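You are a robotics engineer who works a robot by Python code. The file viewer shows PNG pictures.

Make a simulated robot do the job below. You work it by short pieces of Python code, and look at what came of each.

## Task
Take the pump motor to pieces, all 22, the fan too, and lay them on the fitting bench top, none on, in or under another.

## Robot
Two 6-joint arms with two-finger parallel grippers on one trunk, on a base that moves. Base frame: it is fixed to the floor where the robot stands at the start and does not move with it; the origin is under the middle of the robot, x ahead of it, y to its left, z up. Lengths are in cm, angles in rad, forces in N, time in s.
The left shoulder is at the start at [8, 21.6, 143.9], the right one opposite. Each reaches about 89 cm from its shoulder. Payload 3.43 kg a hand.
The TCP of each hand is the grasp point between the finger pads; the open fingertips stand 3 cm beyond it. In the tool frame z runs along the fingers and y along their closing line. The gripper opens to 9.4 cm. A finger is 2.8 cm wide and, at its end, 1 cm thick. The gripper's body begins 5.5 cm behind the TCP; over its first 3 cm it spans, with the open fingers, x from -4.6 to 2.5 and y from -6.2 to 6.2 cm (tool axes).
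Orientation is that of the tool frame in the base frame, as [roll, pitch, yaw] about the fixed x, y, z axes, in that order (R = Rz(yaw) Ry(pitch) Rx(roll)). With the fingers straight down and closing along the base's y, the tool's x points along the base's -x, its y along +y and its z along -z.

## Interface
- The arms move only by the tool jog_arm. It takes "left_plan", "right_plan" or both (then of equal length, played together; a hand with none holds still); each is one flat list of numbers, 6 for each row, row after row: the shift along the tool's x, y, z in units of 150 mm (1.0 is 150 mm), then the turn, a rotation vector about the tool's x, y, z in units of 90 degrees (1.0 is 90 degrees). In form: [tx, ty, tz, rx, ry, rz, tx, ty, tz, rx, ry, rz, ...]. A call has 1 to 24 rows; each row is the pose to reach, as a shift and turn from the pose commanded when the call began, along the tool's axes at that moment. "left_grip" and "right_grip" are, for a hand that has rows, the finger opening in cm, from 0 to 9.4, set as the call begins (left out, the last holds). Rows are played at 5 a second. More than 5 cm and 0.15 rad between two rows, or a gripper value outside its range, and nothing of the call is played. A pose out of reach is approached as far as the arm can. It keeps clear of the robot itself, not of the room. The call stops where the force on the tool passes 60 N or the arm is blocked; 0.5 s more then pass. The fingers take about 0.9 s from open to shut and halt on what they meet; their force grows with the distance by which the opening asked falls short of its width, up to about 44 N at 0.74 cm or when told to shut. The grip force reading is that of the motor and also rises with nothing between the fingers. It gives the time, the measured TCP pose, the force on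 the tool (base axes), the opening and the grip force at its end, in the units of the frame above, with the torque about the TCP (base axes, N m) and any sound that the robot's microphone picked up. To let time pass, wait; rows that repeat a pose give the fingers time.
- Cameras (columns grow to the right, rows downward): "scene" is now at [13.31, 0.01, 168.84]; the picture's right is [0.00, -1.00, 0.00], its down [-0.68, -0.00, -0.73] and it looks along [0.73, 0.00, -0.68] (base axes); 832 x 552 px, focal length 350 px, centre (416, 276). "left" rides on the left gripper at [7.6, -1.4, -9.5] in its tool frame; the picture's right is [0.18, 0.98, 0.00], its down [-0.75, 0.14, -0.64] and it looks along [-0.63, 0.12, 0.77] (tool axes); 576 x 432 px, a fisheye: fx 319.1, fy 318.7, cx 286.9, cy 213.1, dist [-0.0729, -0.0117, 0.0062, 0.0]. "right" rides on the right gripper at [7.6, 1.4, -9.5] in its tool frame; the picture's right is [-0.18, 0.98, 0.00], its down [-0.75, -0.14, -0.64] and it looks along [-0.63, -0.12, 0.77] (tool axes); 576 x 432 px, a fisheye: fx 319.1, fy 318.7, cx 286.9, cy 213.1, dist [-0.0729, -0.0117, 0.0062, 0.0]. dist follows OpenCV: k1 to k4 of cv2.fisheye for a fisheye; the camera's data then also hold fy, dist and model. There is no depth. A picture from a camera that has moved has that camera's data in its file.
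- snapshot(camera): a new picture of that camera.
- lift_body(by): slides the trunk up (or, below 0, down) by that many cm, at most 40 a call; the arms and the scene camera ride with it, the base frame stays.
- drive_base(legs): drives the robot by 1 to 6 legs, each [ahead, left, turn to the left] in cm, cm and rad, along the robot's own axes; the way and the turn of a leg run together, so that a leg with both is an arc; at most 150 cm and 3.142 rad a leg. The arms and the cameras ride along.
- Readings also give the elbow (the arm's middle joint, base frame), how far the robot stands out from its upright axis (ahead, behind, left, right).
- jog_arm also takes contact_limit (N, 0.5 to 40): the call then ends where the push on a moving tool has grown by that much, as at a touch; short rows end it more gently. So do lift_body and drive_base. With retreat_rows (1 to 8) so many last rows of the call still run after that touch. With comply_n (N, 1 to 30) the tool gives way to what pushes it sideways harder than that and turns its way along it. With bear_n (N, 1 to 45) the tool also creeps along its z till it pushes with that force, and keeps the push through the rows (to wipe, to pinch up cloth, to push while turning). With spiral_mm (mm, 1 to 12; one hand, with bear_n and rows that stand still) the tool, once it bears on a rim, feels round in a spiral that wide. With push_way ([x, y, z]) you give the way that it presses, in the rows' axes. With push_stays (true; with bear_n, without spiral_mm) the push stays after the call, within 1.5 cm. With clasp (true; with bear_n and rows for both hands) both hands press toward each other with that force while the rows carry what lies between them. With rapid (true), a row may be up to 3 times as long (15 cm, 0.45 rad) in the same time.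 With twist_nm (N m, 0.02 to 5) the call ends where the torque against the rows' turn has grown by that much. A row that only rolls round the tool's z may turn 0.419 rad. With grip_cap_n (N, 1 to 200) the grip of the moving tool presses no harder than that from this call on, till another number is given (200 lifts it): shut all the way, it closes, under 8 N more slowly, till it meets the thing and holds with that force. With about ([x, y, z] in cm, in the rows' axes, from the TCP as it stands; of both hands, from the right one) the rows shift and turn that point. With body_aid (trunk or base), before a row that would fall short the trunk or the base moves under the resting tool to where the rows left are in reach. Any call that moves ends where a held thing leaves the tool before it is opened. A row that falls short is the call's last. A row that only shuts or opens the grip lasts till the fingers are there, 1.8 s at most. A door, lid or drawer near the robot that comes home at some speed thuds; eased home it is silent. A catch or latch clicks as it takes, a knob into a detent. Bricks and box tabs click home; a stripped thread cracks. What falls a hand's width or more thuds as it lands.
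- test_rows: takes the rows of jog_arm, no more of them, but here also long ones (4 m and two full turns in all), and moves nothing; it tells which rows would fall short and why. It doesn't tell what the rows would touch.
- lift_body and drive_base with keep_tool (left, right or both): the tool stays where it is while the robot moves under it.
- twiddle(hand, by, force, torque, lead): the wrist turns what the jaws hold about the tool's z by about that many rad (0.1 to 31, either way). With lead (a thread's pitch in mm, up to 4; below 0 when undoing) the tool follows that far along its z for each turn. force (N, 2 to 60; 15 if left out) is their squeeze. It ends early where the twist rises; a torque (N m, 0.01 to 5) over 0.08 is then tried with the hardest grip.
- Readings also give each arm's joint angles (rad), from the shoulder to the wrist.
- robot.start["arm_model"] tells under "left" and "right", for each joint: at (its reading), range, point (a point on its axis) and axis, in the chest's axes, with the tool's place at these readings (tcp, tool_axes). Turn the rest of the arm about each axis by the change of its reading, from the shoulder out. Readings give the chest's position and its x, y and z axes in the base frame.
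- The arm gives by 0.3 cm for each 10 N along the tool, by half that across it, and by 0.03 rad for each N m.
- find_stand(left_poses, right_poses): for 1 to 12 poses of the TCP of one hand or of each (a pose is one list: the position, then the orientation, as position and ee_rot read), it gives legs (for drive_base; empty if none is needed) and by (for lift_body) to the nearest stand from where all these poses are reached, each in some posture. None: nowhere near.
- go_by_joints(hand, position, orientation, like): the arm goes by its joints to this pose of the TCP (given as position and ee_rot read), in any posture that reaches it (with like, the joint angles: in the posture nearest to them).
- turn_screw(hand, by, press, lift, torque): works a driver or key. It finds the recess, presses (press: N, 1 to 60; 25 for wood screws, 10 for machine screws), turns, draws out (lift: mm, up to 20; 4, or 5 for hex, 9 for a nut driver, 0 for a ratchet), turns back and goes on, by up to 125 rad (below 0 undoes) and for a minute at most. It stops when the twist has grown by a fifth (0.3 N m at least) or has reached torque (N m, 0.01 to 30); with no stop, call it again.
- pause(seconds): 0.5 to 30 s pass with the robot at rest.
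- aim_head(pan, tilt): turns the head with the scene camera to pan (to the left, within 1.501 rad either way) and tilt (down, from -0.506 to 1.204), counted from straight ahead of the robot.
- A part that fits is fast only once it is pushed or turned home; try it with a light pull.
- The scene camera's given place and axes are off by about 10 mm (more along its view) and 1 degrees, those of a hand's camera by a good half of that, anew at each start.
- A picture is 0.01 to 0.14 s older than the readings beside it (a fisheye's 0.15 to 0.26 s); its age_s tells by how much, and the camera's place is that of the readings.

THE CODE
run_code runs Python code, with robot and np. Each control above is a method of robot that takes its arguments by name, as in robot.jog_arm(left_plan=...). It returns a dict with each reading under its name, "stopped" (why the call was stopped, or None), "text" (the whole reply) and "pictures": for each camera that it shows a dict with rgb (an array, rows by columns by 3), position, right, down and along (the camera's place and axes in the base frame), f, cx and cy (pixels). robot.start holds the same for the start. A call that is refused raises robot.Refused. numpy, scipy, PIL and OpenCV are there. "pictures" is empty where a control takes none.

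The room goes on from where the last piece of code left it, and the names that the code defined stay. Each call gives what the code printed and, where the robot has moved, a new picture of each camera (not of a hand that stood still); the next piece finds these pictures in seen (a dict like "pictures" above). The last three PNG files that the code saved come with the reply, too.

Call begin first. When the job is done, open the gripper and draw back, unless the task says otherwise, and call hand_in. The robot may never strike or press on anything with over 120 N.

Request:
begin()

```text
The code runs in /workdir/runs/start0.
t: 0.0
left_position: [53.32, 20.42, 100.0]
left_ee_rot: [-3.141, 0.0, -3.141]
left_contact_force: [0.3, -0.2, -0.1]
left_ft_torque: [-0.02, 0.01, -0.02]
left_finger_gap: 9.41
left_grip_force: 0.0
left_joint angles: [-0.026, 0.318, 0.0, 1.684, 0.0, -2.0, 0.026]
left_elbow: [22.64, 21.15, 110.7]
right_position: [58.62, -20.4, 99.97]
right_ee_rot: [-3.141, 0.003, -3.141]
right_contact_force: [0.2, 0.5, 0.1]
right_ft_torque: [0.02, -0.01, -0.02]
right_finger_gap: 9.38
right_grip_force: 0.0
right_joint angles: [-0.024, 0.461, 0.0, 1.459, 0.0, -1.92, 0.024]
right_elbow: [27.47, -21.27, 112.94]
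trunk travel left (down, up): [-77.0, 7.0]
robot x, y, heading: [-0.01, -0.16, 0.004]
stands out: [63.2, 34.6, 36.9, 34.7]
chest position: [0.08, 0.05, 143.87]
chest axes: [[1.0, 0.0, -0.0003], [0.0, 1.0, 0.0], [0.0003, 0.0, 1.0]]
head pan, tilt: [0.002, 0.75]
at 0 s; pictures: scene, right, left
```

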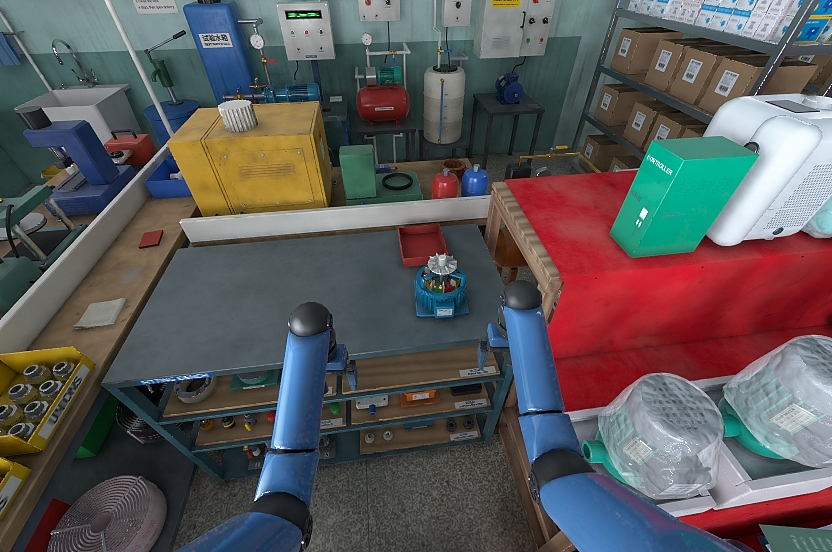

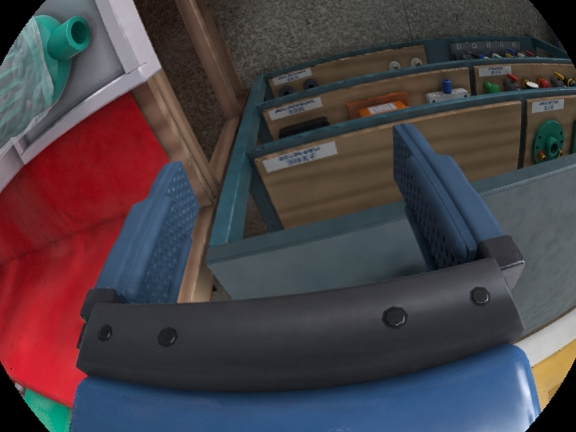

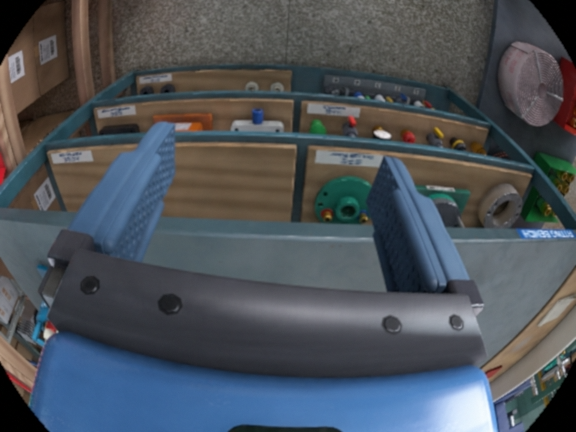

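```python
import numpy as np, cv2
from PIL import Image
s=robot.start
print(s.keys())
for k,v in s.items():
    if k not in('pictures','text'): print(k,v)
for k,p in s['pictures'].items():
    print(k,{a:b for a,b in p.items() if a!='rgb'})
im=s['pictures']['scene']['rgb']
Image.fromarray(im[210:330,380:500]).resize((960,960),Image.BICUBIC).save('a.png')
```

```text
dict_keys(['stopped', 'text', 't', 'left_position', 'left_ee_rot', 'left_contact_force', 'left_ft_torque', 'left_finger_gap', 'left_grip_force', 'left_joint angles', 'left_elbow', 'right_position', 'right_ee_rot', 'right_contact_force', 'right_ft_torque', 'right_finger_gap', 'right_grip_force', 'right_joint angles', 'right_elbow', 'trunk travel left (down, up)', 'robot x, y, heading', 'stands out', 'chest position', 'chest axes', 'head pan, tilt', 'pictures', 'arm_model'])
stopped None
t 0.0
left_position [53.32, 20.42, 100.0]
left_ee_rot [-3.141, 0.0, -3.141]
left_contact_force [0.3, -0.2, -0.1]
left_ft_torque [-0.02, 0.01, -0.02]
left_finger_gap 9.41
left_grip_force 0.0
left_joint angles [-0.026, 0.318, 0.0, 1.684, 0.0, -2.0, 0.026]
left_elbow [22.64, 21.15, 110.7]
right_position [58.62, -20.4, 99.97]
right_ee_rot [-3.141, 0.003, -3.141]
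right_contact_force [0.2, 0.5, 0.1]
right_ft_torque [0.02, -0.01, -0.02]
right_finger_gap 9.38
right_grip_force 0.0
right_joint angles [-0.024, 0.461, 0.0, 1.459, 0.0, -1.92, 0.024]
right_elbow [27.47, -21.27, 112.94]
trunk travel left (down, up) [-77.0, 7.0]
robot x, y, heading [-0.01, -0.16, 0.004]
stands out [63.2, 34.6, 36.9, 34.7]
chest position [0.08, 0.05, 143.87]
chest axes [[1.0, 0.0, -0.0003], [0.0, 1.0, 0.0], [0.0003, 0.0, 1.0]]
head pan, tilt [0.002, 0.75]
arm_model {'left': {'at': [-0.02688, 0.31748, 0.0, 1.68354, 0.0, -2.00085, 0.02688], 'range': [[-1.8675, 1.8675], [-1.15192, 2.16421], [0.0, 0.0], [0.03491, 2.56563], [-2.86234, 2.86234], [-2.00713, 2.00713], [-3.00197, 3.00197]], 'point': [[7.96, 21.56, 10.21], [7.96, 21.56, 0.02], [11.36, 21.47, -10.31], [22.79, 21.16, -33.25], [33.57, 20.87, -32.37], [53.19, 20.34, -23.36], [53.19, 20.34, -30.36]], 'axis': [[-0.0003, 0.0, 1.0], [-0.0269, -0.9996, 0.0], [0.0, 0.0, 0.0], [-0.0269, -0.9996, 0.0], [-0.9084, 0.0245, -0.4173], [-0.0269, -0.9996, 0.0], [-0.0004, 0.0, 1.0]], 'slides': [False, False, False, False, False, False, False], 'tcp': [53.19, 20.35, -43.86], 'tool_axes': [[-1.0, 0.0, -0.0004], [0.0, 1.0, 0.0], [0.0004, 0.0, -1.0]]}, 'right': {'at': [-0.02478, 0.46129, 0.0, 1.4591, 0.0, -1.92056, 0.02478], 'range': [[-1.8675, 1.8675], [-1.15192, 2.16421], [0.0, 0.0], [0.03491, 2.56563], [-2.86234, 2.86234], [-2.00713, 2.00713], [-3.00197, 3.00197]], 'point': [[7.96, -21.56, 10.21], [7.96, -21.56, 0.02], [12.8, -21.44, -9.71], [27.41, -21.08, -30.78], [38.22, -20.81, -30.77], [58.5, -20.31, -23.37], [58.5, -20.31, -30.37]], 'axis': [[0.0003, 0.0, -1.0], [0.0248, -0.9997, 0.0], [0.0, 0.0, 0.0], [0.0248, -0.9997, 0.0], [0.9391, 0.0233, 0.3429], [0.0248, -0.9997, 0.0001], [0.0002, -0.0001, -1.0]], 'slides': [False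, False, False, False, False, False, False], 'tcp': [58.51, -20.31, -43.87], 'tool_axes': [[-1.0, 0.0, -0.0002], [0.0, 1.0, -0.0001], [0.0002, -0.0001, -1.0]]}}
scene {'position': array([1.3310e+01, 1.0000e-02, 1.6884e+02]), 'right': array([ 0.0018, -1.    ,  0.    ]), 'down': array([-0.682 , -0.0012, -0.7314]), 'along': array([ 0.7314,  0.0013, -0.682 ]), 'f': 349.9, 'cx': 416.0, 'cy': 276.0, 'age_s': 0.103}
right {'position': array([ 50.92, -18.96, 109.51]), 'right': array([ 1.842e-01,  9.829e-01, -9.000e-04]), 'down': array([ 0.7547, -0.1409,  0.6408]), 'along': array([ 0.6297, -0.1188, -0.7677]), 'f': 319.1, 'cx': 286.9, 'cy': 213.1, 'fy': 318.7, 'dist': array([-0.0729, -0.0117,  0.0062,  0.    ]), 'model': 'fisheye', 'age_s': 0.212}
left {'position': array([ 45.63,  18.9 , 109.43]), 'right': array([-1.845e-01,  9.828e-01,  6.000e-04]), 'down': array([0.7531, 0.141 , 0.6426]), 'along': array([ 0.6315,  0.119 , -0.7662]), 'f': 319.1, 'cx': 286.9, 'cy': 213.1, 'fy': 318.7, 'dist': array([-0.0729, -0.0117,  0.0062,  0.    ]), 'model': 'fisheye', 'age_s': 0.211}
at 0 s; pictures: a.png
```

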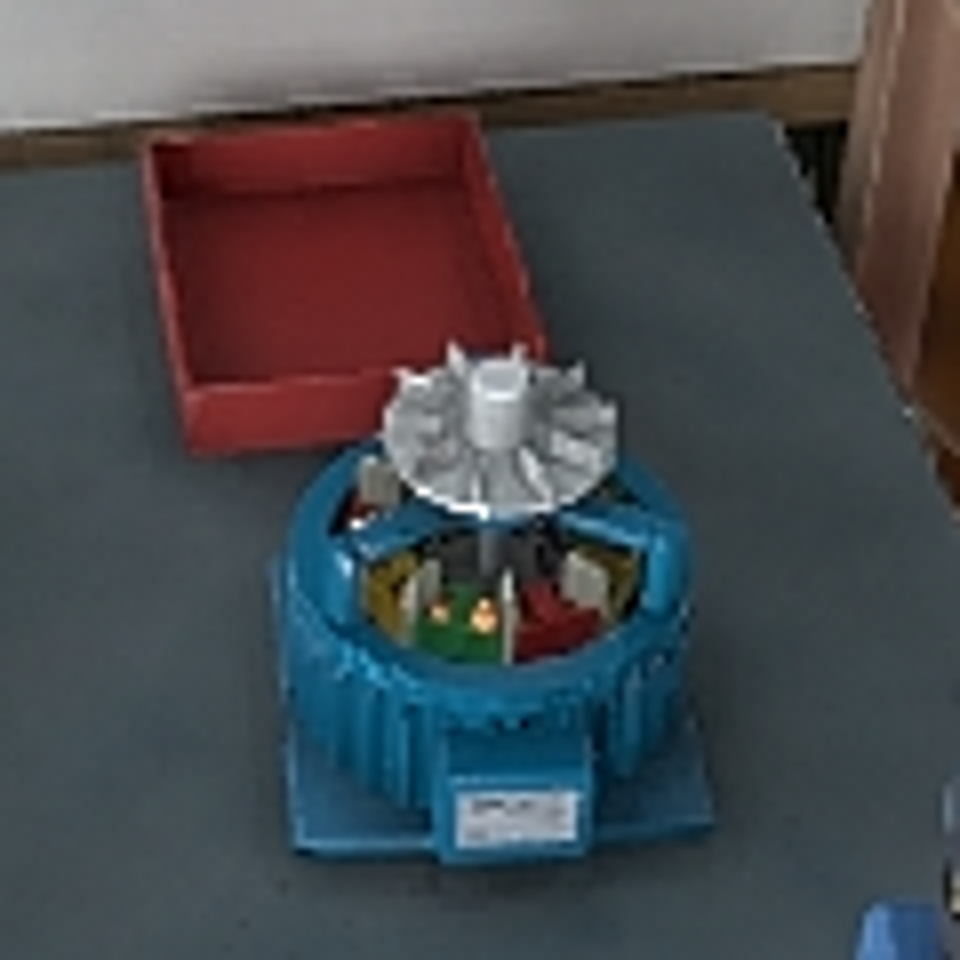

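```python
lib = r'''
import numpy as np, cv2, time
from PIL import Image, ImageDraw
from scipy.spatial.transform import Rotation as Rot
np.set_printoptions(precision=3, suppress=True, linewidth=160)
def ray(p,u,v):
    if p.get('model')=='fisheye':
        K=np.array([[p['f'],0,p['cx']],[0,p['fy'],p['cy']],[0,0,1.]])
        x,y=cv2.fisheye.undistortPoints(np.array([[[u,v]]],float),K,np.array(p['dist'],float))[0,0]
    else:
        x,y=(u-p['cx'])/p['f'],(v-p['cy'])/p['f']
    d=np.array(p['along'])+x*np.array(p['right'])+y*np.array(p['down'])
    return np.array(p['position'],float), d/np.linalg.norm(d)
def onz(p,u,v,z):
    o,d=ray(p,u,v); return o+d*(z-o[2])/d[2]
def proj(p,P):
    P=np.asarray(P,float); q=P-np.array(p['position'])
    x=q@np.array(p['right']); y=q@np.array(p['down']); z=q@np.array(p['along'])
    if p.get('model')=='fisheye':
        r=np.hypot(x,y)+1e-12; th=np.arctan2(r,z); k=p['dist']
        td=th*(1+k[0]*th**2+k[1]*th**4+k[2]*th**6+k[3]*th**8)
        return np.stack([p['cx']+p['f']*td*x/r,p['cy']+p['fy']*td*y/r],-1)
    return np.stack([p['cx']+p['f']*x/z,p['cy']+p['f']*y/z],-1)
def tri(*obs):
    A=np.zeros((3,3)); b=np.zeros(3); rs=[]
    for p,u,v in obs:
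        o,d=ray(p,u,v); M=np.eye(3)-np.outer(d,d); A+=M; b+=M@o; rs.append((o,M))
    X=np.linalg.solve(A,b)
    return X,np.array([np.linalg.norm(M@(X-o)) for o,M in rs])
def crop(p,u0,v0,u1,v1,name='a.png',s=None,grid=20,marks=None):
    im=p['rgb'] if isinstance(p,dict) else p
    u0,v0,u1,v1=[int(a) for a in (u0,v0,u1,v1)]
    u0=max(u0,0);v0=max(v0,0);u1=min(u1,im.shape[1]);v1=min(v1,im.shape[0])
    s=s or max(1,int(1000/max(u1-u0,v1-v0)))
    I=Image.fromarray(im[v0:v1,u0:u1]).resize(((u1-u0)*s,(v1-v0)*s),Image.BICUBIC)
    D=ImageDraw.Draw(I)
    if grid:
        for u in range((u0//grid+1)*grid,u1,grid):
            x=(u-u0+.5)*s; D.line([x,0,x,8],fill='yellow'); D.text((x+2,8),str(u),fill='yellow')
        for v in range((v0//grid+1)*grid,v1,grid):
            y=(v-v0+.5)*s; D.line([0,y,8,y],fill='yellow'); D.text((10,y-5),str(v),fill='yellow')
    if marks is not None:
        for m in marks:
            x=(m[0]-u0+.5)*s;y=(m[1]-v0+.5)*s; D.ellipse([x-2,y-2,x+2,y+2],outline='magenta')
    I.save(name)
def ortho(p,c,z,half,name=None,px=900,grid=2):
    # top view: picture up = +x, picture left = +y
    t=(np.arange(px)+.5)/px*2*half-half
    X=c[0]-t[:,None]+0*t[None,:]; Y=c[1]-t[None,:]+0*t[:,None]
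    uv=proj(p,np.stack([X,Y,X*0+z],-1)).astype(np.float32)
    o=cv2.remap(p['rgb'],uv[...,0],uv[...,1],cv2.INTER_CUBIC)
    if name:
        I=Image.fromarray(o); D=ImageDraw.Draw(I); s=px/2/half
        for x in np.arange(np.ceil((c[0]-half)/grid)*grid,c[0]+half,grid):
            v=(c[0]+half-x)*s; D.line([0,v,8,v],fill='yellow'); D.text((10,v-5),'%g'%x,fill='yellow')
        for y in np.arange(np.ceil((c[1]-half)/grid)*grid,c[1]+half,grid):
            u=(c[1]+half-y)*s; D.line([u,0,u,8],fill='yellow'); D.text((u-5,10),'%g'%y,fill='yellow')
        I.save(name)
    return o
'''
exec(lib); open('lib.py','w').write(lib)
P0=robot.start['pictures']
crop(P0['scene'],330,320,530,460,'a.png')
crop(P0['right'],180,20,576,300,'b.png')
print(tri((P0['scene'],497,367),(P0['right'],263,160)))
print(tri((P0['scene'],212,374),(P0['left'],520,231)))
for z in (70,75,80,85):
    print(z,onz(P0['right'],208,262,z),onz(P0['right'],400,218,z),onz(P0['left'],287,236,z),onz(P0['scene'],416,352,z),onz(P0['scene'],102,384,z))
```

```text
(array([ 64.849, -22.635,  86.231]), array([1.225, 1.225]))
(array([63.065, 54.517, 85.884]), array([0.598, 0.598]))
70 [ 92.621 -42.29   70.   ] [87.989 -6.106 70.   ] [83.184 25.991 70.   ] [81.871  0.132 70.   ] [69.851 97.824 70.   ]
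75 [ 87.343 -39.338  75.   ] [83.298 -7.732 75.   ] [78.422 25.091 75.   ] [78.402  0.126 75.   ] [66.991 92.876 75.   ]
80 [ 82.066 -36.385  80.   ] [78.607 -9.359 80.   ] [73.66  24.192 80.   ] [74.934  0.12  80.   ] [64.131 87.928 80.   ]
85 [ 76.789 -33.433  85.   ] [ 73.916 -10.986  85.   ] [68.897 23.293 85.   ] [71.466  0.114 85.   ] [61.271 82.98  85.   ]
at 0 s; pictures: a.png, b.png
```

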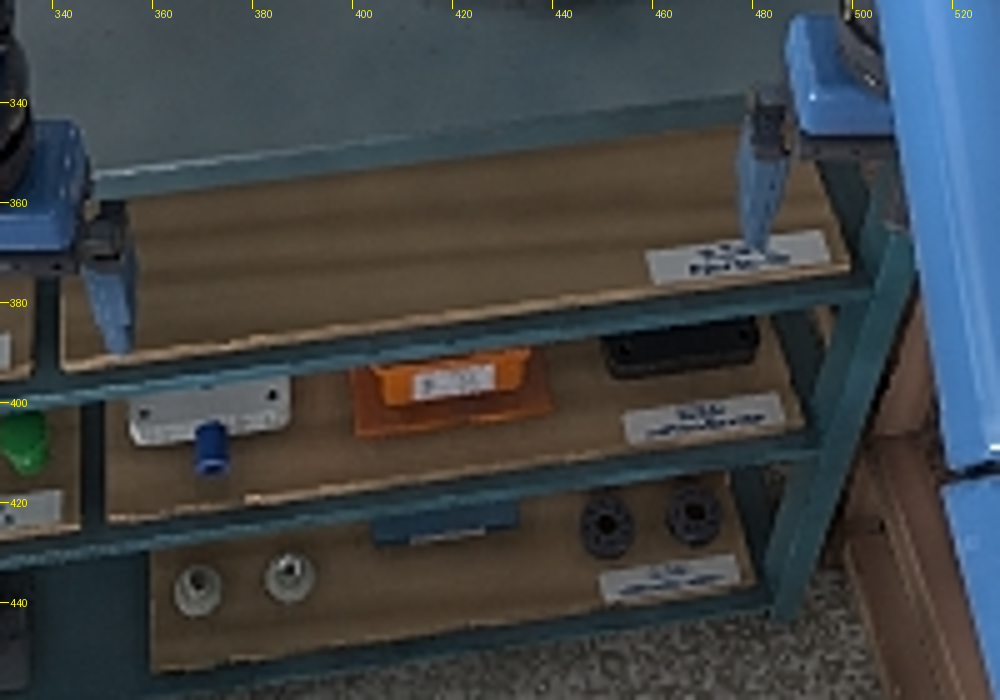

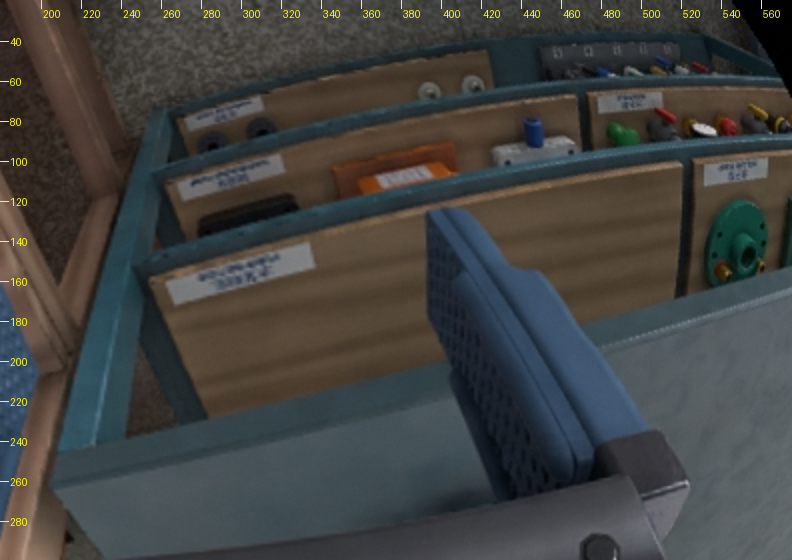

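```python
lib2 = r'''
ST={}
def upd(r):
    for k,v in r.items():
        if k not in ('pictures','text'): ST[k]=v
    return r
def pose(h):
    return np.array(ST[h+'_position'],float), Rot.from_euler('xyz',ST[h+'_ee_rot']).as_matrix()
def Rdown(yaw=0.,tilt=0.,roll=0.):
    # yaw about base z; tilt>0: the fingers point ahead (away from the camera side)
    R0=np.diag([-1.,1,-1])
    return Rot.from_euler('z',yaw).as_matrix()@Rot.from_euler('y',-tilt).as_matrix()@Rot.from_euler('x',roll).as_matrix()@R0
def rows_to(h,wps,step=3.5,astep=0.12,p0=None,R0=None):
    if p0 is None: p0,R0=pose(h)
    rows=[]; pp,Rp=p0,R0
    for (p,R) in wps:
        p=np.array(p,float); R=Rp if R is None else R
        rv=Rot.from_matrix(Rp.T@R).as_rotvec()
        n=max(1,int(np.ceil(max(np.linalg.norm(p-pp)/step,np.linalg.norm(rv)/astep)-1e-6)))
        for i in range(1,n+1):
            q=pp+(p-pp)*i/n; Q=Rp@Rot.from_rotvec(rv*i/n).as_matrix()
            rows.append((q,Q))
        pp,Rp=p,R
    return rows
def enc(rows,p0,R0):
    out=[]
    for q,Q in rows:
        out+=list(R0.T@(q-p0)/15.)+list(Rot.from_matrix(R0.T@Q).as_rotvec()/(np.pi/2))
    return [float(a) for a in out]
def rep(r,h):
    p,R=pose(h)
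    print(h,'p',p,'rot',np.array(ST[h+'_ee_rot']),'F',ST[h+'_contact_force'],'T',ST[h+'_ft_torque'],'gap',ST[h+'_finger_gap'],'gf',ST[h+'_grip_force'],'stop',r['stopped'],'t',ST['t'])
    ex=extra(r)
    if ex: print('   ',ex)
def extra(r):
    ks=('t:','left_','right_','trunk travel','robot x','stands out','chest ','head pan')
    return ' | '.join(l for l in r['text'].split('\n') if l.strip() and not l.startswith(ks))
def path(h,wps,grip=None,step=3.5,astep=0.12,quiet=False,hold=0,**kw):
    rows=rows_to(h,wps,step,astep); rows+= [rows[-1]]*hold
    while rows:
        part,rows=rows[:24],rows[24:]
        p0,R0=pose(h)
        a={h+'_plan':enc(part,p0,R0)}
        if grip is not None: a[h+'_grip']=grip
        r=upd(robot.jog_arm(**a,**kw))
        if r['stopped']: break
    if not quiet or r['stopped']: rep(r,h)
    return r
def move(h,p,R=None,**kw): return path(h,[(p,R)],**kw)
def rel(h,d,step=3.5,grip=None,quiet=False,hold=0,**kw):
    p0,R0=pose(h); d=np.array(d,float)
    n=min(24-hold,max(1,int(np.ceil(np.linalg.norm(d)/step))))
    rows=[(p0+d*i/n,R0) for i in range(1,n+1)]; rows+=[rows[-1]]*hold
    a={h+'_plan':enc(rows,p0,R0)}
    if grip is not None: a[h+'_grip']=grip
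    r=upd(robot.jog_arm(**a,**kw))
    if not quiet or r['stopped']: rep(r,h)
    return r
def grip(h,g,n=1,quiet=False,**kw):
    r=upd(robot.jog_arm(**{h+'_plan':[0.]*6*n,h+'_grip':g},**kw))
    if not quiet: rep(r,h)
    return r
def snap(c):
    r=robot.snapshot(camera=c); return r['pictures'][c]
def test(h,wps):
    p0,R0=pose(h)
    r=robot.test_rows(**{h+'_plan':enc([(np.array(p,float),R) for p,R in wps],p0,R0)})
    print(r['text']); return r
'''
exec(lib2); open('lib.py','a').write(lib2)
upd(robot.start)
r=rel('left',[0,0,16]); r=rel('right',[-3,0,16])
r=upd(robot.aim_head(pan=0,tilt=1.2)); print(r['text'])
```

```text
left p [ 53.21  20.28 100.36] rot [-3.141  0.    -3.141] F [-0.1, -1.1, -0.1] T [0.01, 0.0, 0.01] gap 9.41 gf 0.0 stop None t 0.8
    left hand out of reach, approached as far as the arm can: row 1 (row 1: joint 5 at its end (1 is at the shoulder); short by 2.8 cm and 0.0 rad) | left joints allow a turn about the tool's z of: [2.967, -2.967]
right p [ 58.   -20.4  102.99] rot [-3.141  0.004 -3.141] F [0.1, -1.1, -0.6] T [-0.01, 0.04, 0.04] gap 9.38 gf 0.0 stop None t 1.7
    right hand out of reach, approached as far as the arm can: row 2 (row 2: joint 5 at its end (1 is at the shoulder); short by 3.4 cm and 0.0 rad) | right joints allow a turn about the tool's z of: [2.967, -2.967]
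t: 3.0
left_position: [53.21, 20.28, 100.36]
left_ee_rot: [-3.141, 0.0, -3.141]
left_contact_force: [-0.2, 0.6, -0.1]
left_ft_torque: [0.01, 0.06, -0.03]
left_finger_gap: 9.41
left_grip_force: 0.1
left_joint angles: [-0.026, 0.323, 0.0, 1.689, 0.0, -2.012, 0.026]
left_elbow: [23.03, 21.03, 110.52]
right_position: [57.97, -20.39, 102.99]
right_ee_rot: [-3.141, 0.004, -3.141]
right_contact_force: [0.5, 0.2, 0.3]
right_ft_torque: [0.0, 0.01, 0.0]
right_finger_gap: 9.38
right_grip_force: 0.0
right_joint angles: [-0.024, 0.468, 0.0, 1.546, 0.0, -2.012, 0.024]
right_elbow: [27.61, -21.24, 113.4]
trunk travel left (down, up): [-77.0, 7.0]
robot x, y, heading: [-0.01, -0.16, 0.004]
stands out: [62.6, 34.6, 36.9, 34.7]
chest position: [0.07, 0.05, 143.87]
chest axes: [[1.0, 0.0, -0.0002], [0.0, 1.0, 0.0], [0.0002, 0.0, 1.0]]
head pan, tilt: [-0.002, 1.201]
at 3 s; pictures: scene, right, left
```

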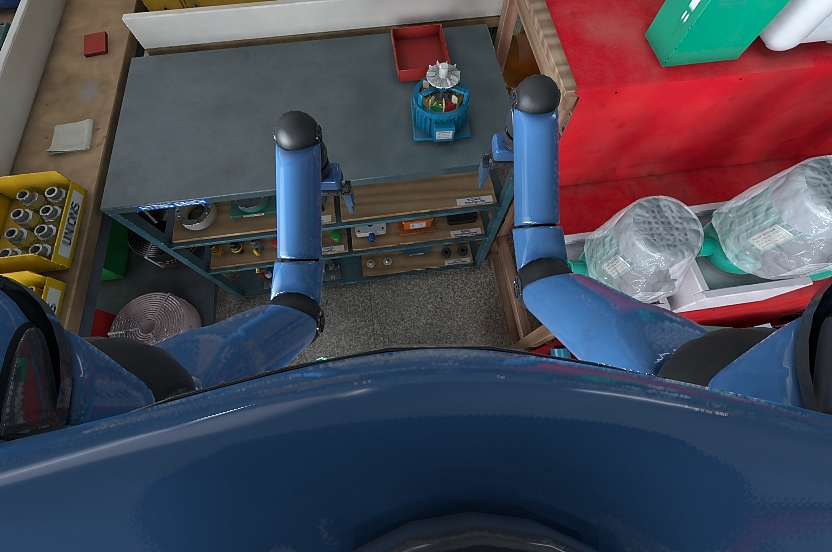

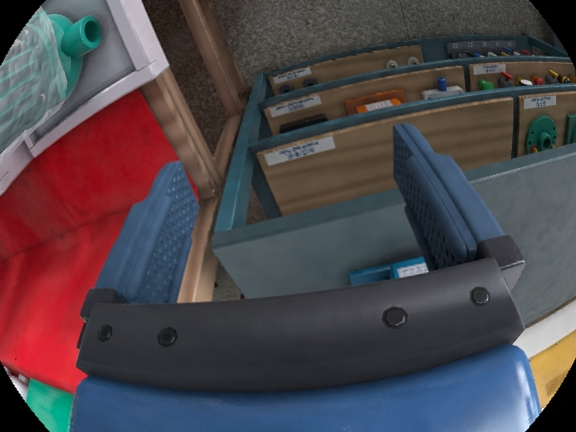

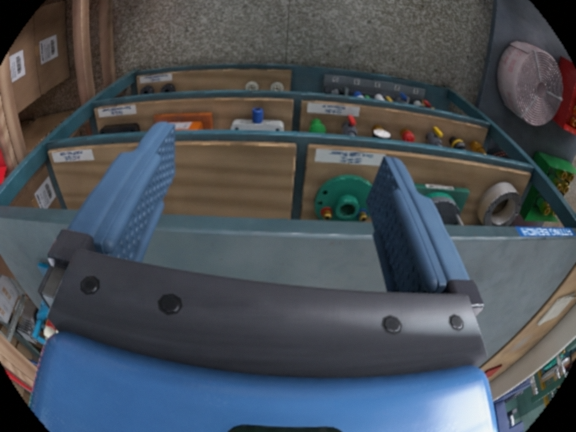

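```python
r=upd(robot.lift_body(by=4))
r=move('left',[52,24,118],Rdown(0,0.8))
r=move('right',[52,-18,118],Rdown(0,0.8))
r=upd(robot.drive_base(legs=[[18,10,0.12]])); print(r['text'])
r=upd(robot.aim_head(pan=0,tilt=0.9))
```

```text
left p [ 51.91  24.   118.18] rot [3.135 0.806 3.132] F [1.1, 0.4, 0.0] T [-0.02, 0.05, 0.01] gap 9.41 gf 0.1 stop None t 5.9
    left joints allow a turn about the tool's z of: [2.793, -2.967]
right p [ 52.17 -18.03 117.96] rot [-3.139  0.796 -3.141] F [1.0, 0.9, -0.1] T [0.01, -0.01, 0.0] gap 9.38 gf 0.1 stop None t 7.8
    right joints allow a turn about the tool's z of: [2.793, -2.967]
t: 10.2
left_position: [66.08, 41.04, 118.33]
left_ee_rot: [3.133, 0.805, -3.029]
left_contact_force: [0.3, 0.1, 0.4]
left_ft_torque: [0.02, -0.01, -0.01]
left_finger_gap: 9.41
left_grip_force: 0.0
left_joint angles: [0.084, 0.033, 0.0, 2.36, 0.058, -1.59, -0.061]
left_elbow: [27.7, 34.73, 111.57]
right_position: [71.53, -0.62, 118.1]
right_ee_rot: [-3.141, 0.798, -3.021]
right_contact_force: [-0.9, -0.4, 0.0]
right_ft_torque: [0.0, 0.02, 0.0]
right_finger_gap: 9.38
right_grip_force: 0.0
right_joint angles: [-0.124, 0.045, 0.0, 2.346, -0.089, -1.599, 0.084]
right_elbow: [33.61, -7.89, 111.7]
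trunk travel left (down, up): [-80.8, 3.2]
robot x, y, heading: [17.83, 11.16, 0.123]
stands out: [55.2, 37.9, 35.1, 34.9]
chest position: [17.48, 10.93, 147.73]
chest axes: [[0.9927, 0.1206, 0.0008], [-0.1206, 0.9927, 0.0009], [-0.0007, -0.001, 1.0]]
head pan, tilt: [-0.002, 1.201]
at 11 s; pictures: scene, right, left
```

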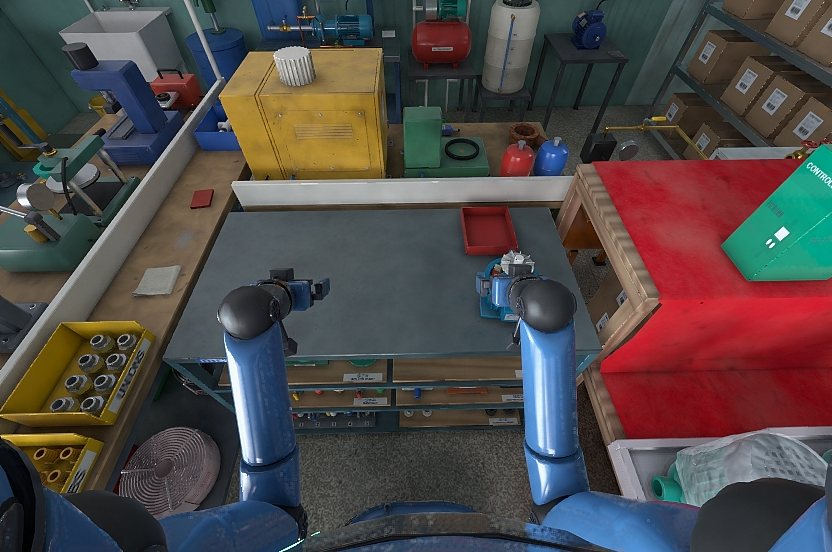

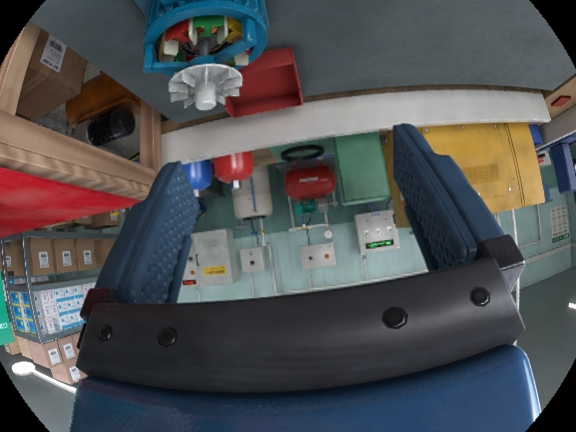

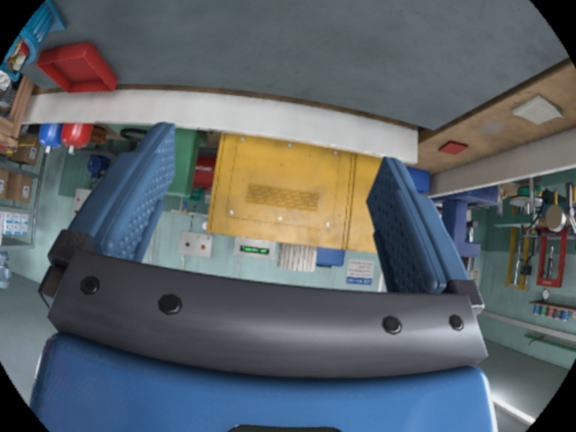

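```python
P1=dict(seen)
crop(P1['right'],130,0,320,130,'a.png')
crop(P1['scene'],450,195,570,335,'b.png')
print(tri((P0['scene'],442.2,257),(P1['right'],205,104)))
print({k:v for k,v in P1['scene'].items() if k!='rgb'})
```

```text
(array([ 91.872,  -7.785, 102.975]), array([0.315, 0.315]))
{'position': array([ 29.82,  12.53, 171.17]), 'right': array([ 0.119, -0.993, -0.   ]), 'down': array([-0.779, -0.093, -0.62 ]), 'along': array([ 0.615,  0.074, -0.785]), 'f': 349.9, 'cx': 416.0, 'cy': 276.0, 'age_s': 0.119}
at 11 s; pictures: a.png, b.png
```

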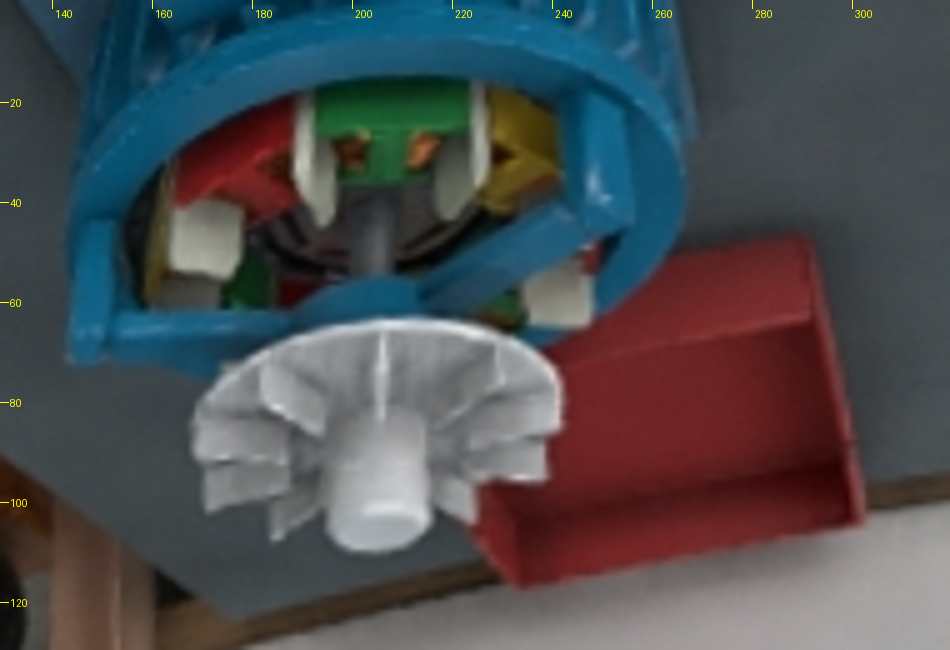

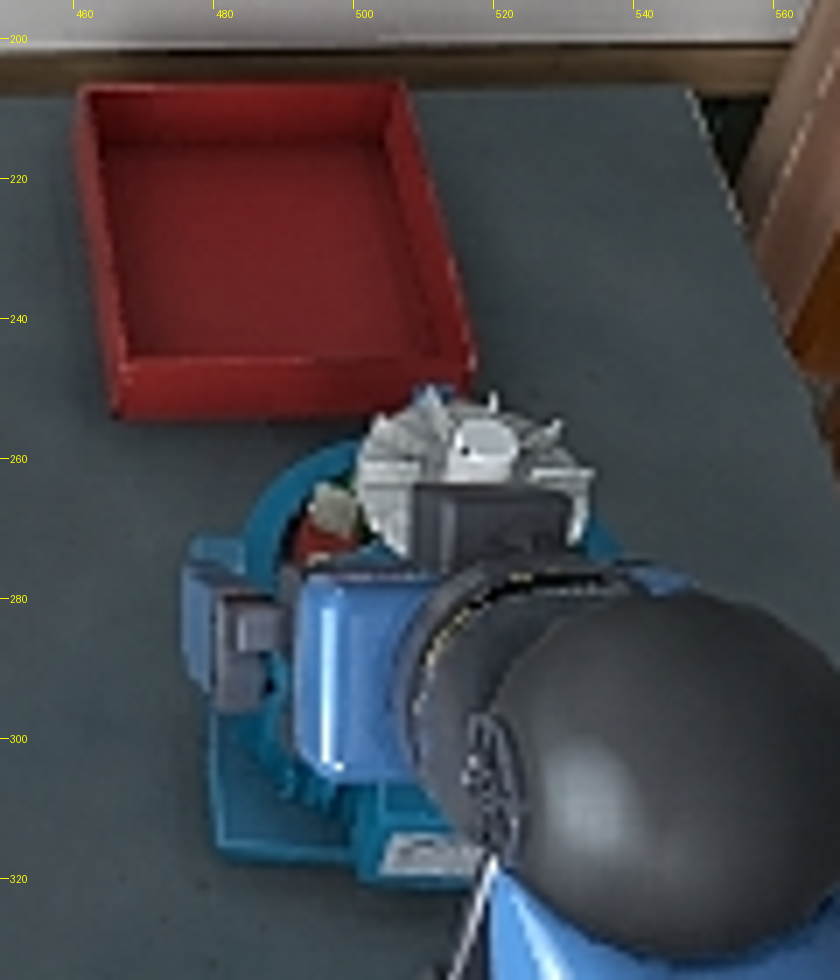

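```python
r=upd(robot.drive_base(legs=[[13,0,0]])); print(r['text'])
r=test('right',[([86,-7,116],Rdown(0.12,0.3)),([92,-7.8,113],Rdown(0.12,0.1)),([92,-7.8,110],Rdown(0.12,0.0)),([92,-7.8,88],Rdown(0.12,0.0))])
```

```text
t: 13.4
left_position: [78.95, 42.81, 118.14]
left_ee_rot: [3.134, 0.806, -3.027]
left_contact_force: [-1.1, -0.1, 0.6]
left_ft_torque: [-0.01, -0.04, 0.0]
left_finger_gap: 9.41
left_grip_force: 0.1
left_joint angles: [0.084, 0.033, 0.0, 2.36, 0.058, -1.59, -0.061]
left_elbow: [40.92, 35.88, 111.97]
right_position: [84.25, 1.15, 118.2]
right_ee_rot: [-3.141, 0.8, -3.021]
right_contact_force: [-0.5, -0.6, -0.2]
right_ft_torque: [0.0, 0.0, 0.0]
right_finger_gap: 9.38
right_grip_force: 0.0
right_joint angles: [-0.124, 0.045, 0.0, 2.346, -0.089, -1.599, 0.084]
right_elbow: [46.04, -6.49, 111.8]
trunk travel left (down, up): [-80.8, 3.2]
robot x, y, heading: [30.88, 12.67, 0.119]
stands out: [55.1, 37.5, 34.9, 34.9]
chest position: [30.31, 12.54, 147.8]
chest axes: [[0.9927, 0.1206, 0.0019], [-0.1206, 0.9927, 0.0], [-0.0019, -0.0002, 1.0]]
head pan, tilt: [-0.002, 0.902]
right hand would fall short: row 1, 2, 3 (row 1: joint 5 at its end (1 is at the shoulder); short by 1.8 cm and 0.122 rad; another posture of the arm reaches the last pose; with body_aid the robot looks for a place from which the rows are in reach)
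at 13 s; pictures: scene, right, left
```

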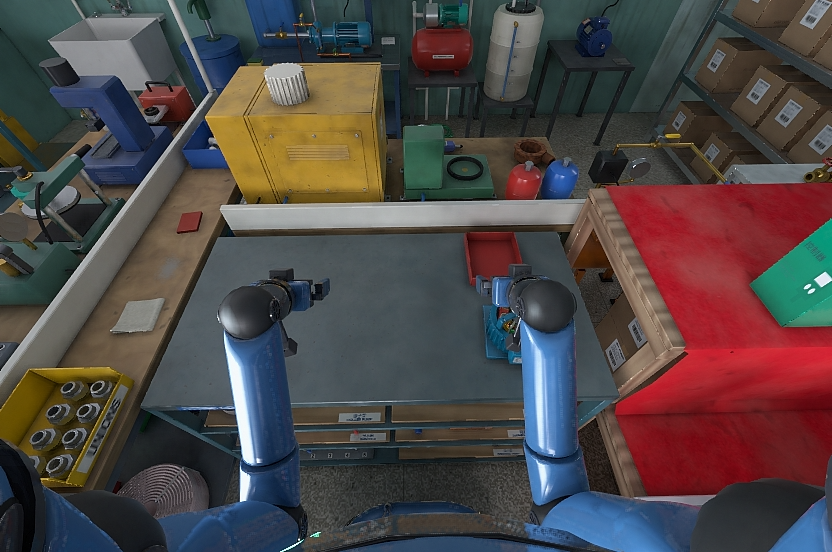

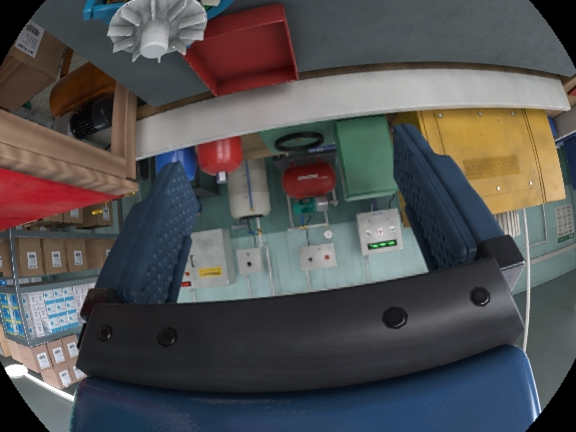

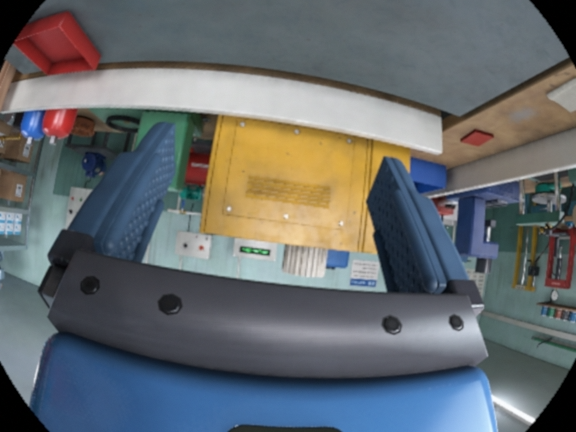

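```python
r=upd(robot.lift_body(by=3)); print(ST['chest position'])
V=[]
r=path('right',[([86,-7,117],Rdown(0.12,0.5)),([91,-7.8,111],Rdown(0.12,0.1))],hold=2)
V.append(snap('right')); crop(V[-1],150,0,430,200,'a.png')
r=path('right',[([80,-9,108],Rdown(0.12,0.25))],hold=2)
V.append(snap('right')); crop(V[-1],150,0,430,280,'b.png')
```

```text
[30.63, 12.67, 150.7]
right p [ 90.87  -7.86 111.22] rot [-3.136  0.101 -3.024] F [-0.6, 0.6, 0.6] T [0.0, -0.01, -0.01] gap 9.38 gf 0.1 stop None t 16.5
    right joints allow a turn about the tool's z of: [3.142, -2.793]
right p [ 79.94  -9.11 107.91] rot [ 3.139  0.249 -3.023] F [-0.1, -1.2, 0.4] T [0.01, 0.0, 0.03] gap 9.38 gf 0.1 stop None t 18.2
    right joints allow a turn about the tool's z of: [3.142, -2.793]
at 18 s; pictures: scene, right, left, a.png, b.png
```

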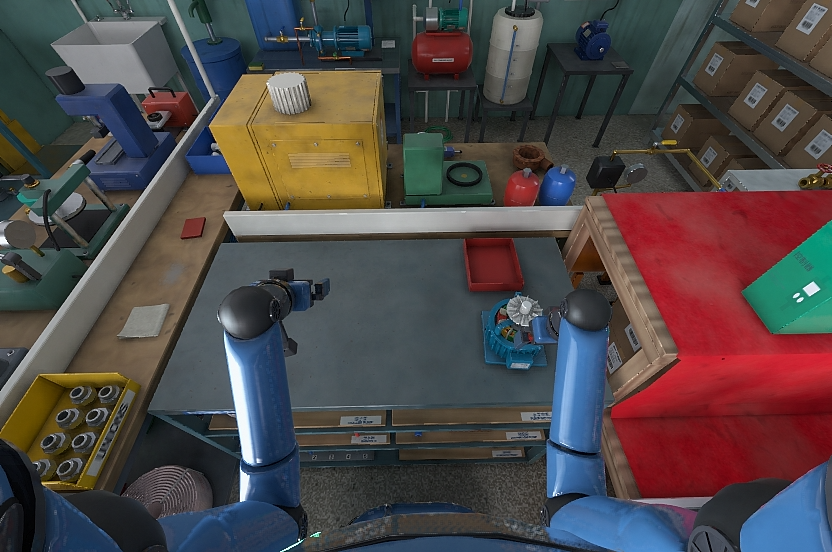

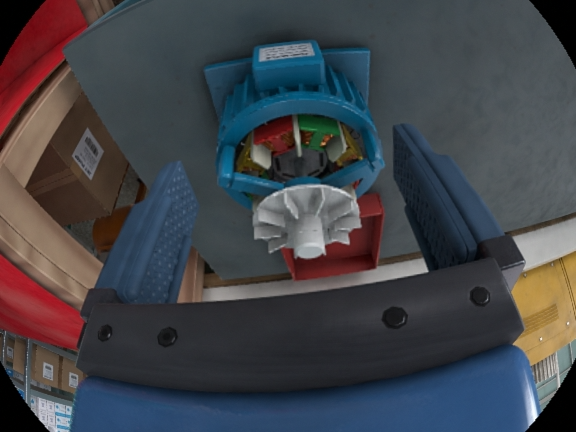

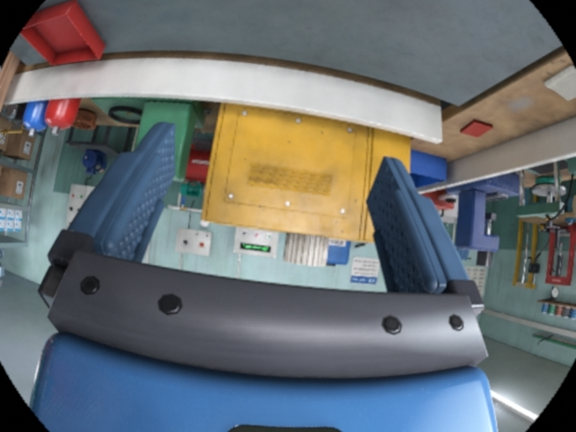

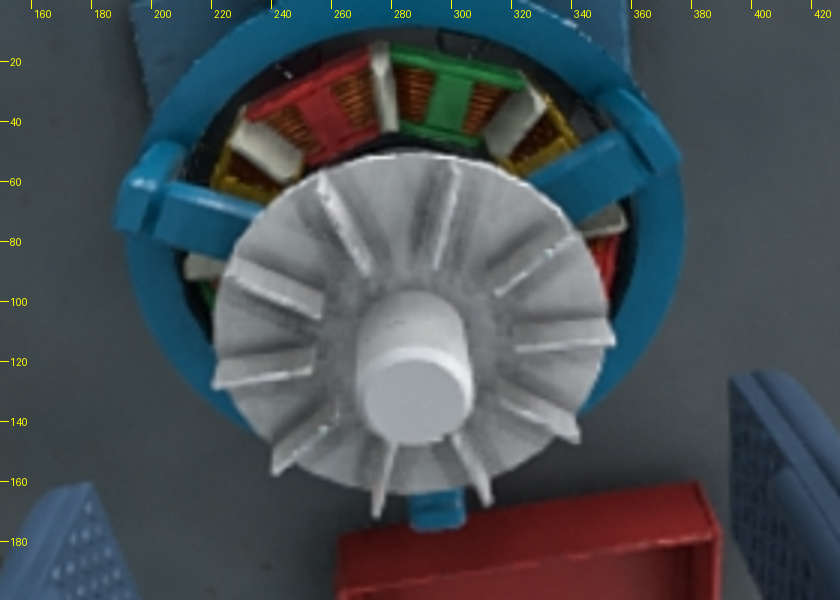

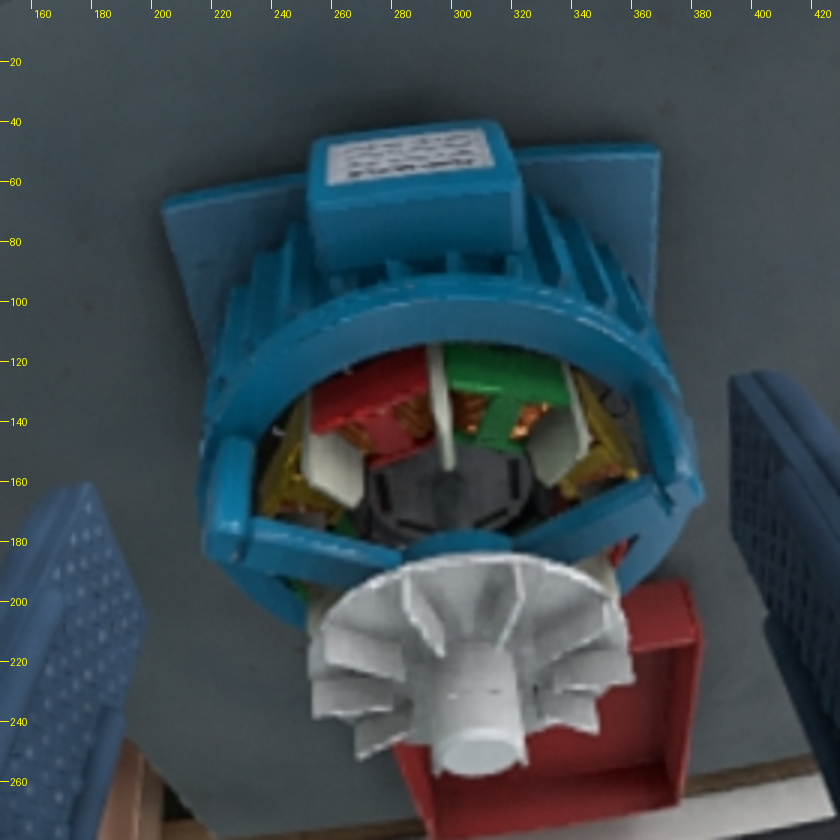

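```python
V=[]
def shot(h='right'):
    r=robot.snapshot(camera=h); p=dict(r['pictures'][h]); p['tcp'],p['R']=pose(h); return p
V.append(shot())
C0=np.array([91.9,-7.8])
for yaw,back,z,tilt in [(0.12,5,109,0.1),(0.12,0,109.5,0),(-0.4,2,109,0),(-0.9,4,109,0),(-1.4,2,109,0),(-1.9,3,109,0),(-2.4,1,109,0),(-0.7,7,108,0.1),(0.6,3,109,0),(1.1,6,108.5,0),(1.6,2,109,0),(2.1,3,109,0),(2.6,1,109,0)]:
    xy=C0-back*np.array([np.cos(yaw),np.sin(yaw)])
    r=move('right',[*xy,z],Rdown(yaw,tilt),hold=2,quiet=True,astep=0.14)
    print(yaw,pose('right')[0],extra(r)[:90])
    V.append(shot())
m=np.zeros((432*4,576*4,3),np.uint8)
for i,p in enumerate(V): m[i//4*432:i//4*432+432,i%4*576:i%4*576+576]=p['rgb']
Image.fromarray(m).save('a.png')
```

```text
0.12 [ 86.88  -8.42 109.12] right joints allow a turn about the tool's z of: [3.142, -2.793]
0.12 [ 91.71  -7.66 109.62] right joints allow a turn about the tool's z of: [2.967, -2.793]
-0.4 [ 90.25  -6.88 108.94] right joints allow a turn about the tool's z of: [2.443, -3.316]
-0.9 [ 89.44  -4.74 108.75] right joints allow a turn about the tool's z of: [1.92, -3.84]
-1.4 [ 91.57  -5.86 109.05] right joints allow a turn about the tool's z of: [1.571, -4.363]
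-1.9 [ 92.91  -4.9  109.12] right joints allow a turn about the tool's z of: [1.047, -4.887]
-2.4 [ 92.56  -7.24 108.82] right joints allow a turn about the tool's z of: [0.524, -5.411]
-0.7 [ 86.65  -3.22 107.95] right joints allow a turn about the tool's z of: [2.094, -3.665]
0.6 [ 89.32  -9.2  108.85] right hand out of reach, approached as far as the arm can: row 10 (row 10: joint 5 at its 
1.1 [ 89.2  -13.28 108.55] right joints allow a turn about the tool's z of: [4.189, -1.745]
1.6 [ 92.08  -9.73 109.03] right joints allow a turn about the tool's z of: [4.538, -1.222]
2.1 [ 93.31 -10.4  109.12] right joints allow a turn about the tool's z of: [5.061, -0.698]
2.6 [ 92.75  -8.35 108.92] right joints allow a turn about the tool's z of: [5.585, -0.349]
at 38 s; pictures: scene, right
```

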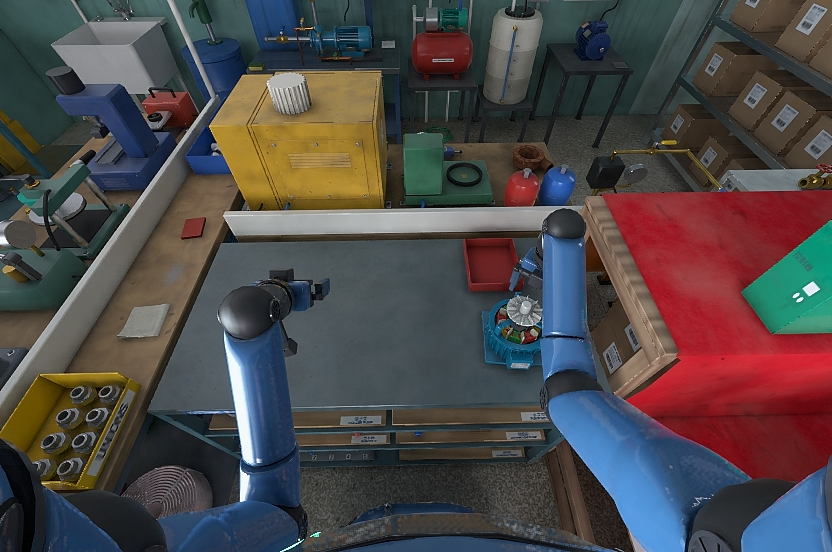

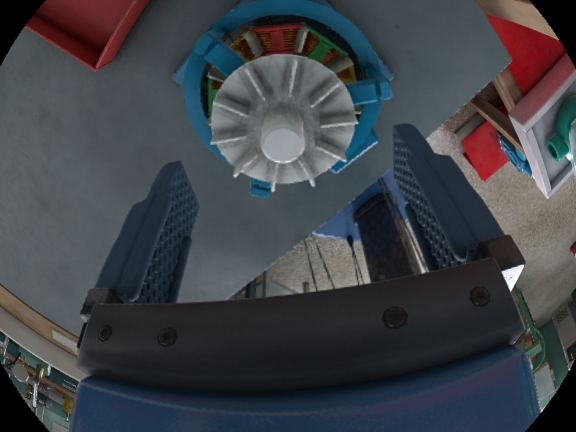

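```python
def montage(views,P,half=35,s=4,cols=4,name='a.png',marks=None):
    n=len(views); rows=(n+cols-1)//cols; w=2*half*s
    M=Image.new('RGB',(cols*w,rows*w)); D=ImageDraw.Draw(M); org=[]
    for i,p in enumerate(views):
        uv=proj(p,P); u0,v0=int(round(uv[0]))-half,int(round(uv[1]))-half; org.append((u0,v0))
        I=Image.fromarray(p['rgb']).crop((u0,v0,u0+2*half,v0+2*half)).resize((w,w),Image.BICUBIC)
        d=ImageDraw.Draw(I)
        if marks is not None:
            for q in np.atleast_2d(proj(p,marks)):
                x,y=(q[0]-u0+.5)*s,(q[1]-v0+.5)*s; d.ellipse([x-1,y-1,x+1,y+1],fill='magenta')
        d.text((2,2),str(i),fill='yellow')
        M.paste(I,(i%cols*w,i//cols*w))
    M.save(name); return org
def circ(c,r,n=24):
    a=np.arange(n)*2*np.pi/n
    return np.stack([c[0]+r*np.cos(a),c[1]+r*np.sin(a),c[2]+0*a],-1)
org=montage(V,[91.9,-7.8,103],marks=np.vstack([circ([91.9,-7.8,103],1.0),[[91.9,-7.8,103]]]))
print(org)
for p in V[:3]:
    print(p['R'].T@(p['position']-p['tcp']),p['R'].T@p['right'],p['R'].T@p['along'])
```

```text
[(276, 213), (264, 165), (251, 102), (258, 137), (264, 164), (261, 133), (261, 149), (255, 117), (269, 195), (262, 147), (269, 192), (259, 134), (258, 148), (252, 121)]
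[ 7.667  1.384 -9.602] [-0.185  0.983  0.001] [-0.632 -0.12   0.766]
[ 7.885  1.508 -9.427] [-0.184  0.983  0.001] [-0.633 -0.12   0.765]
[ 7.667  1.352 -9.492] [-0.183  0.983  0.002] [-0.633 -0.12   0.765]
at 38 s; pictures: a.png
```

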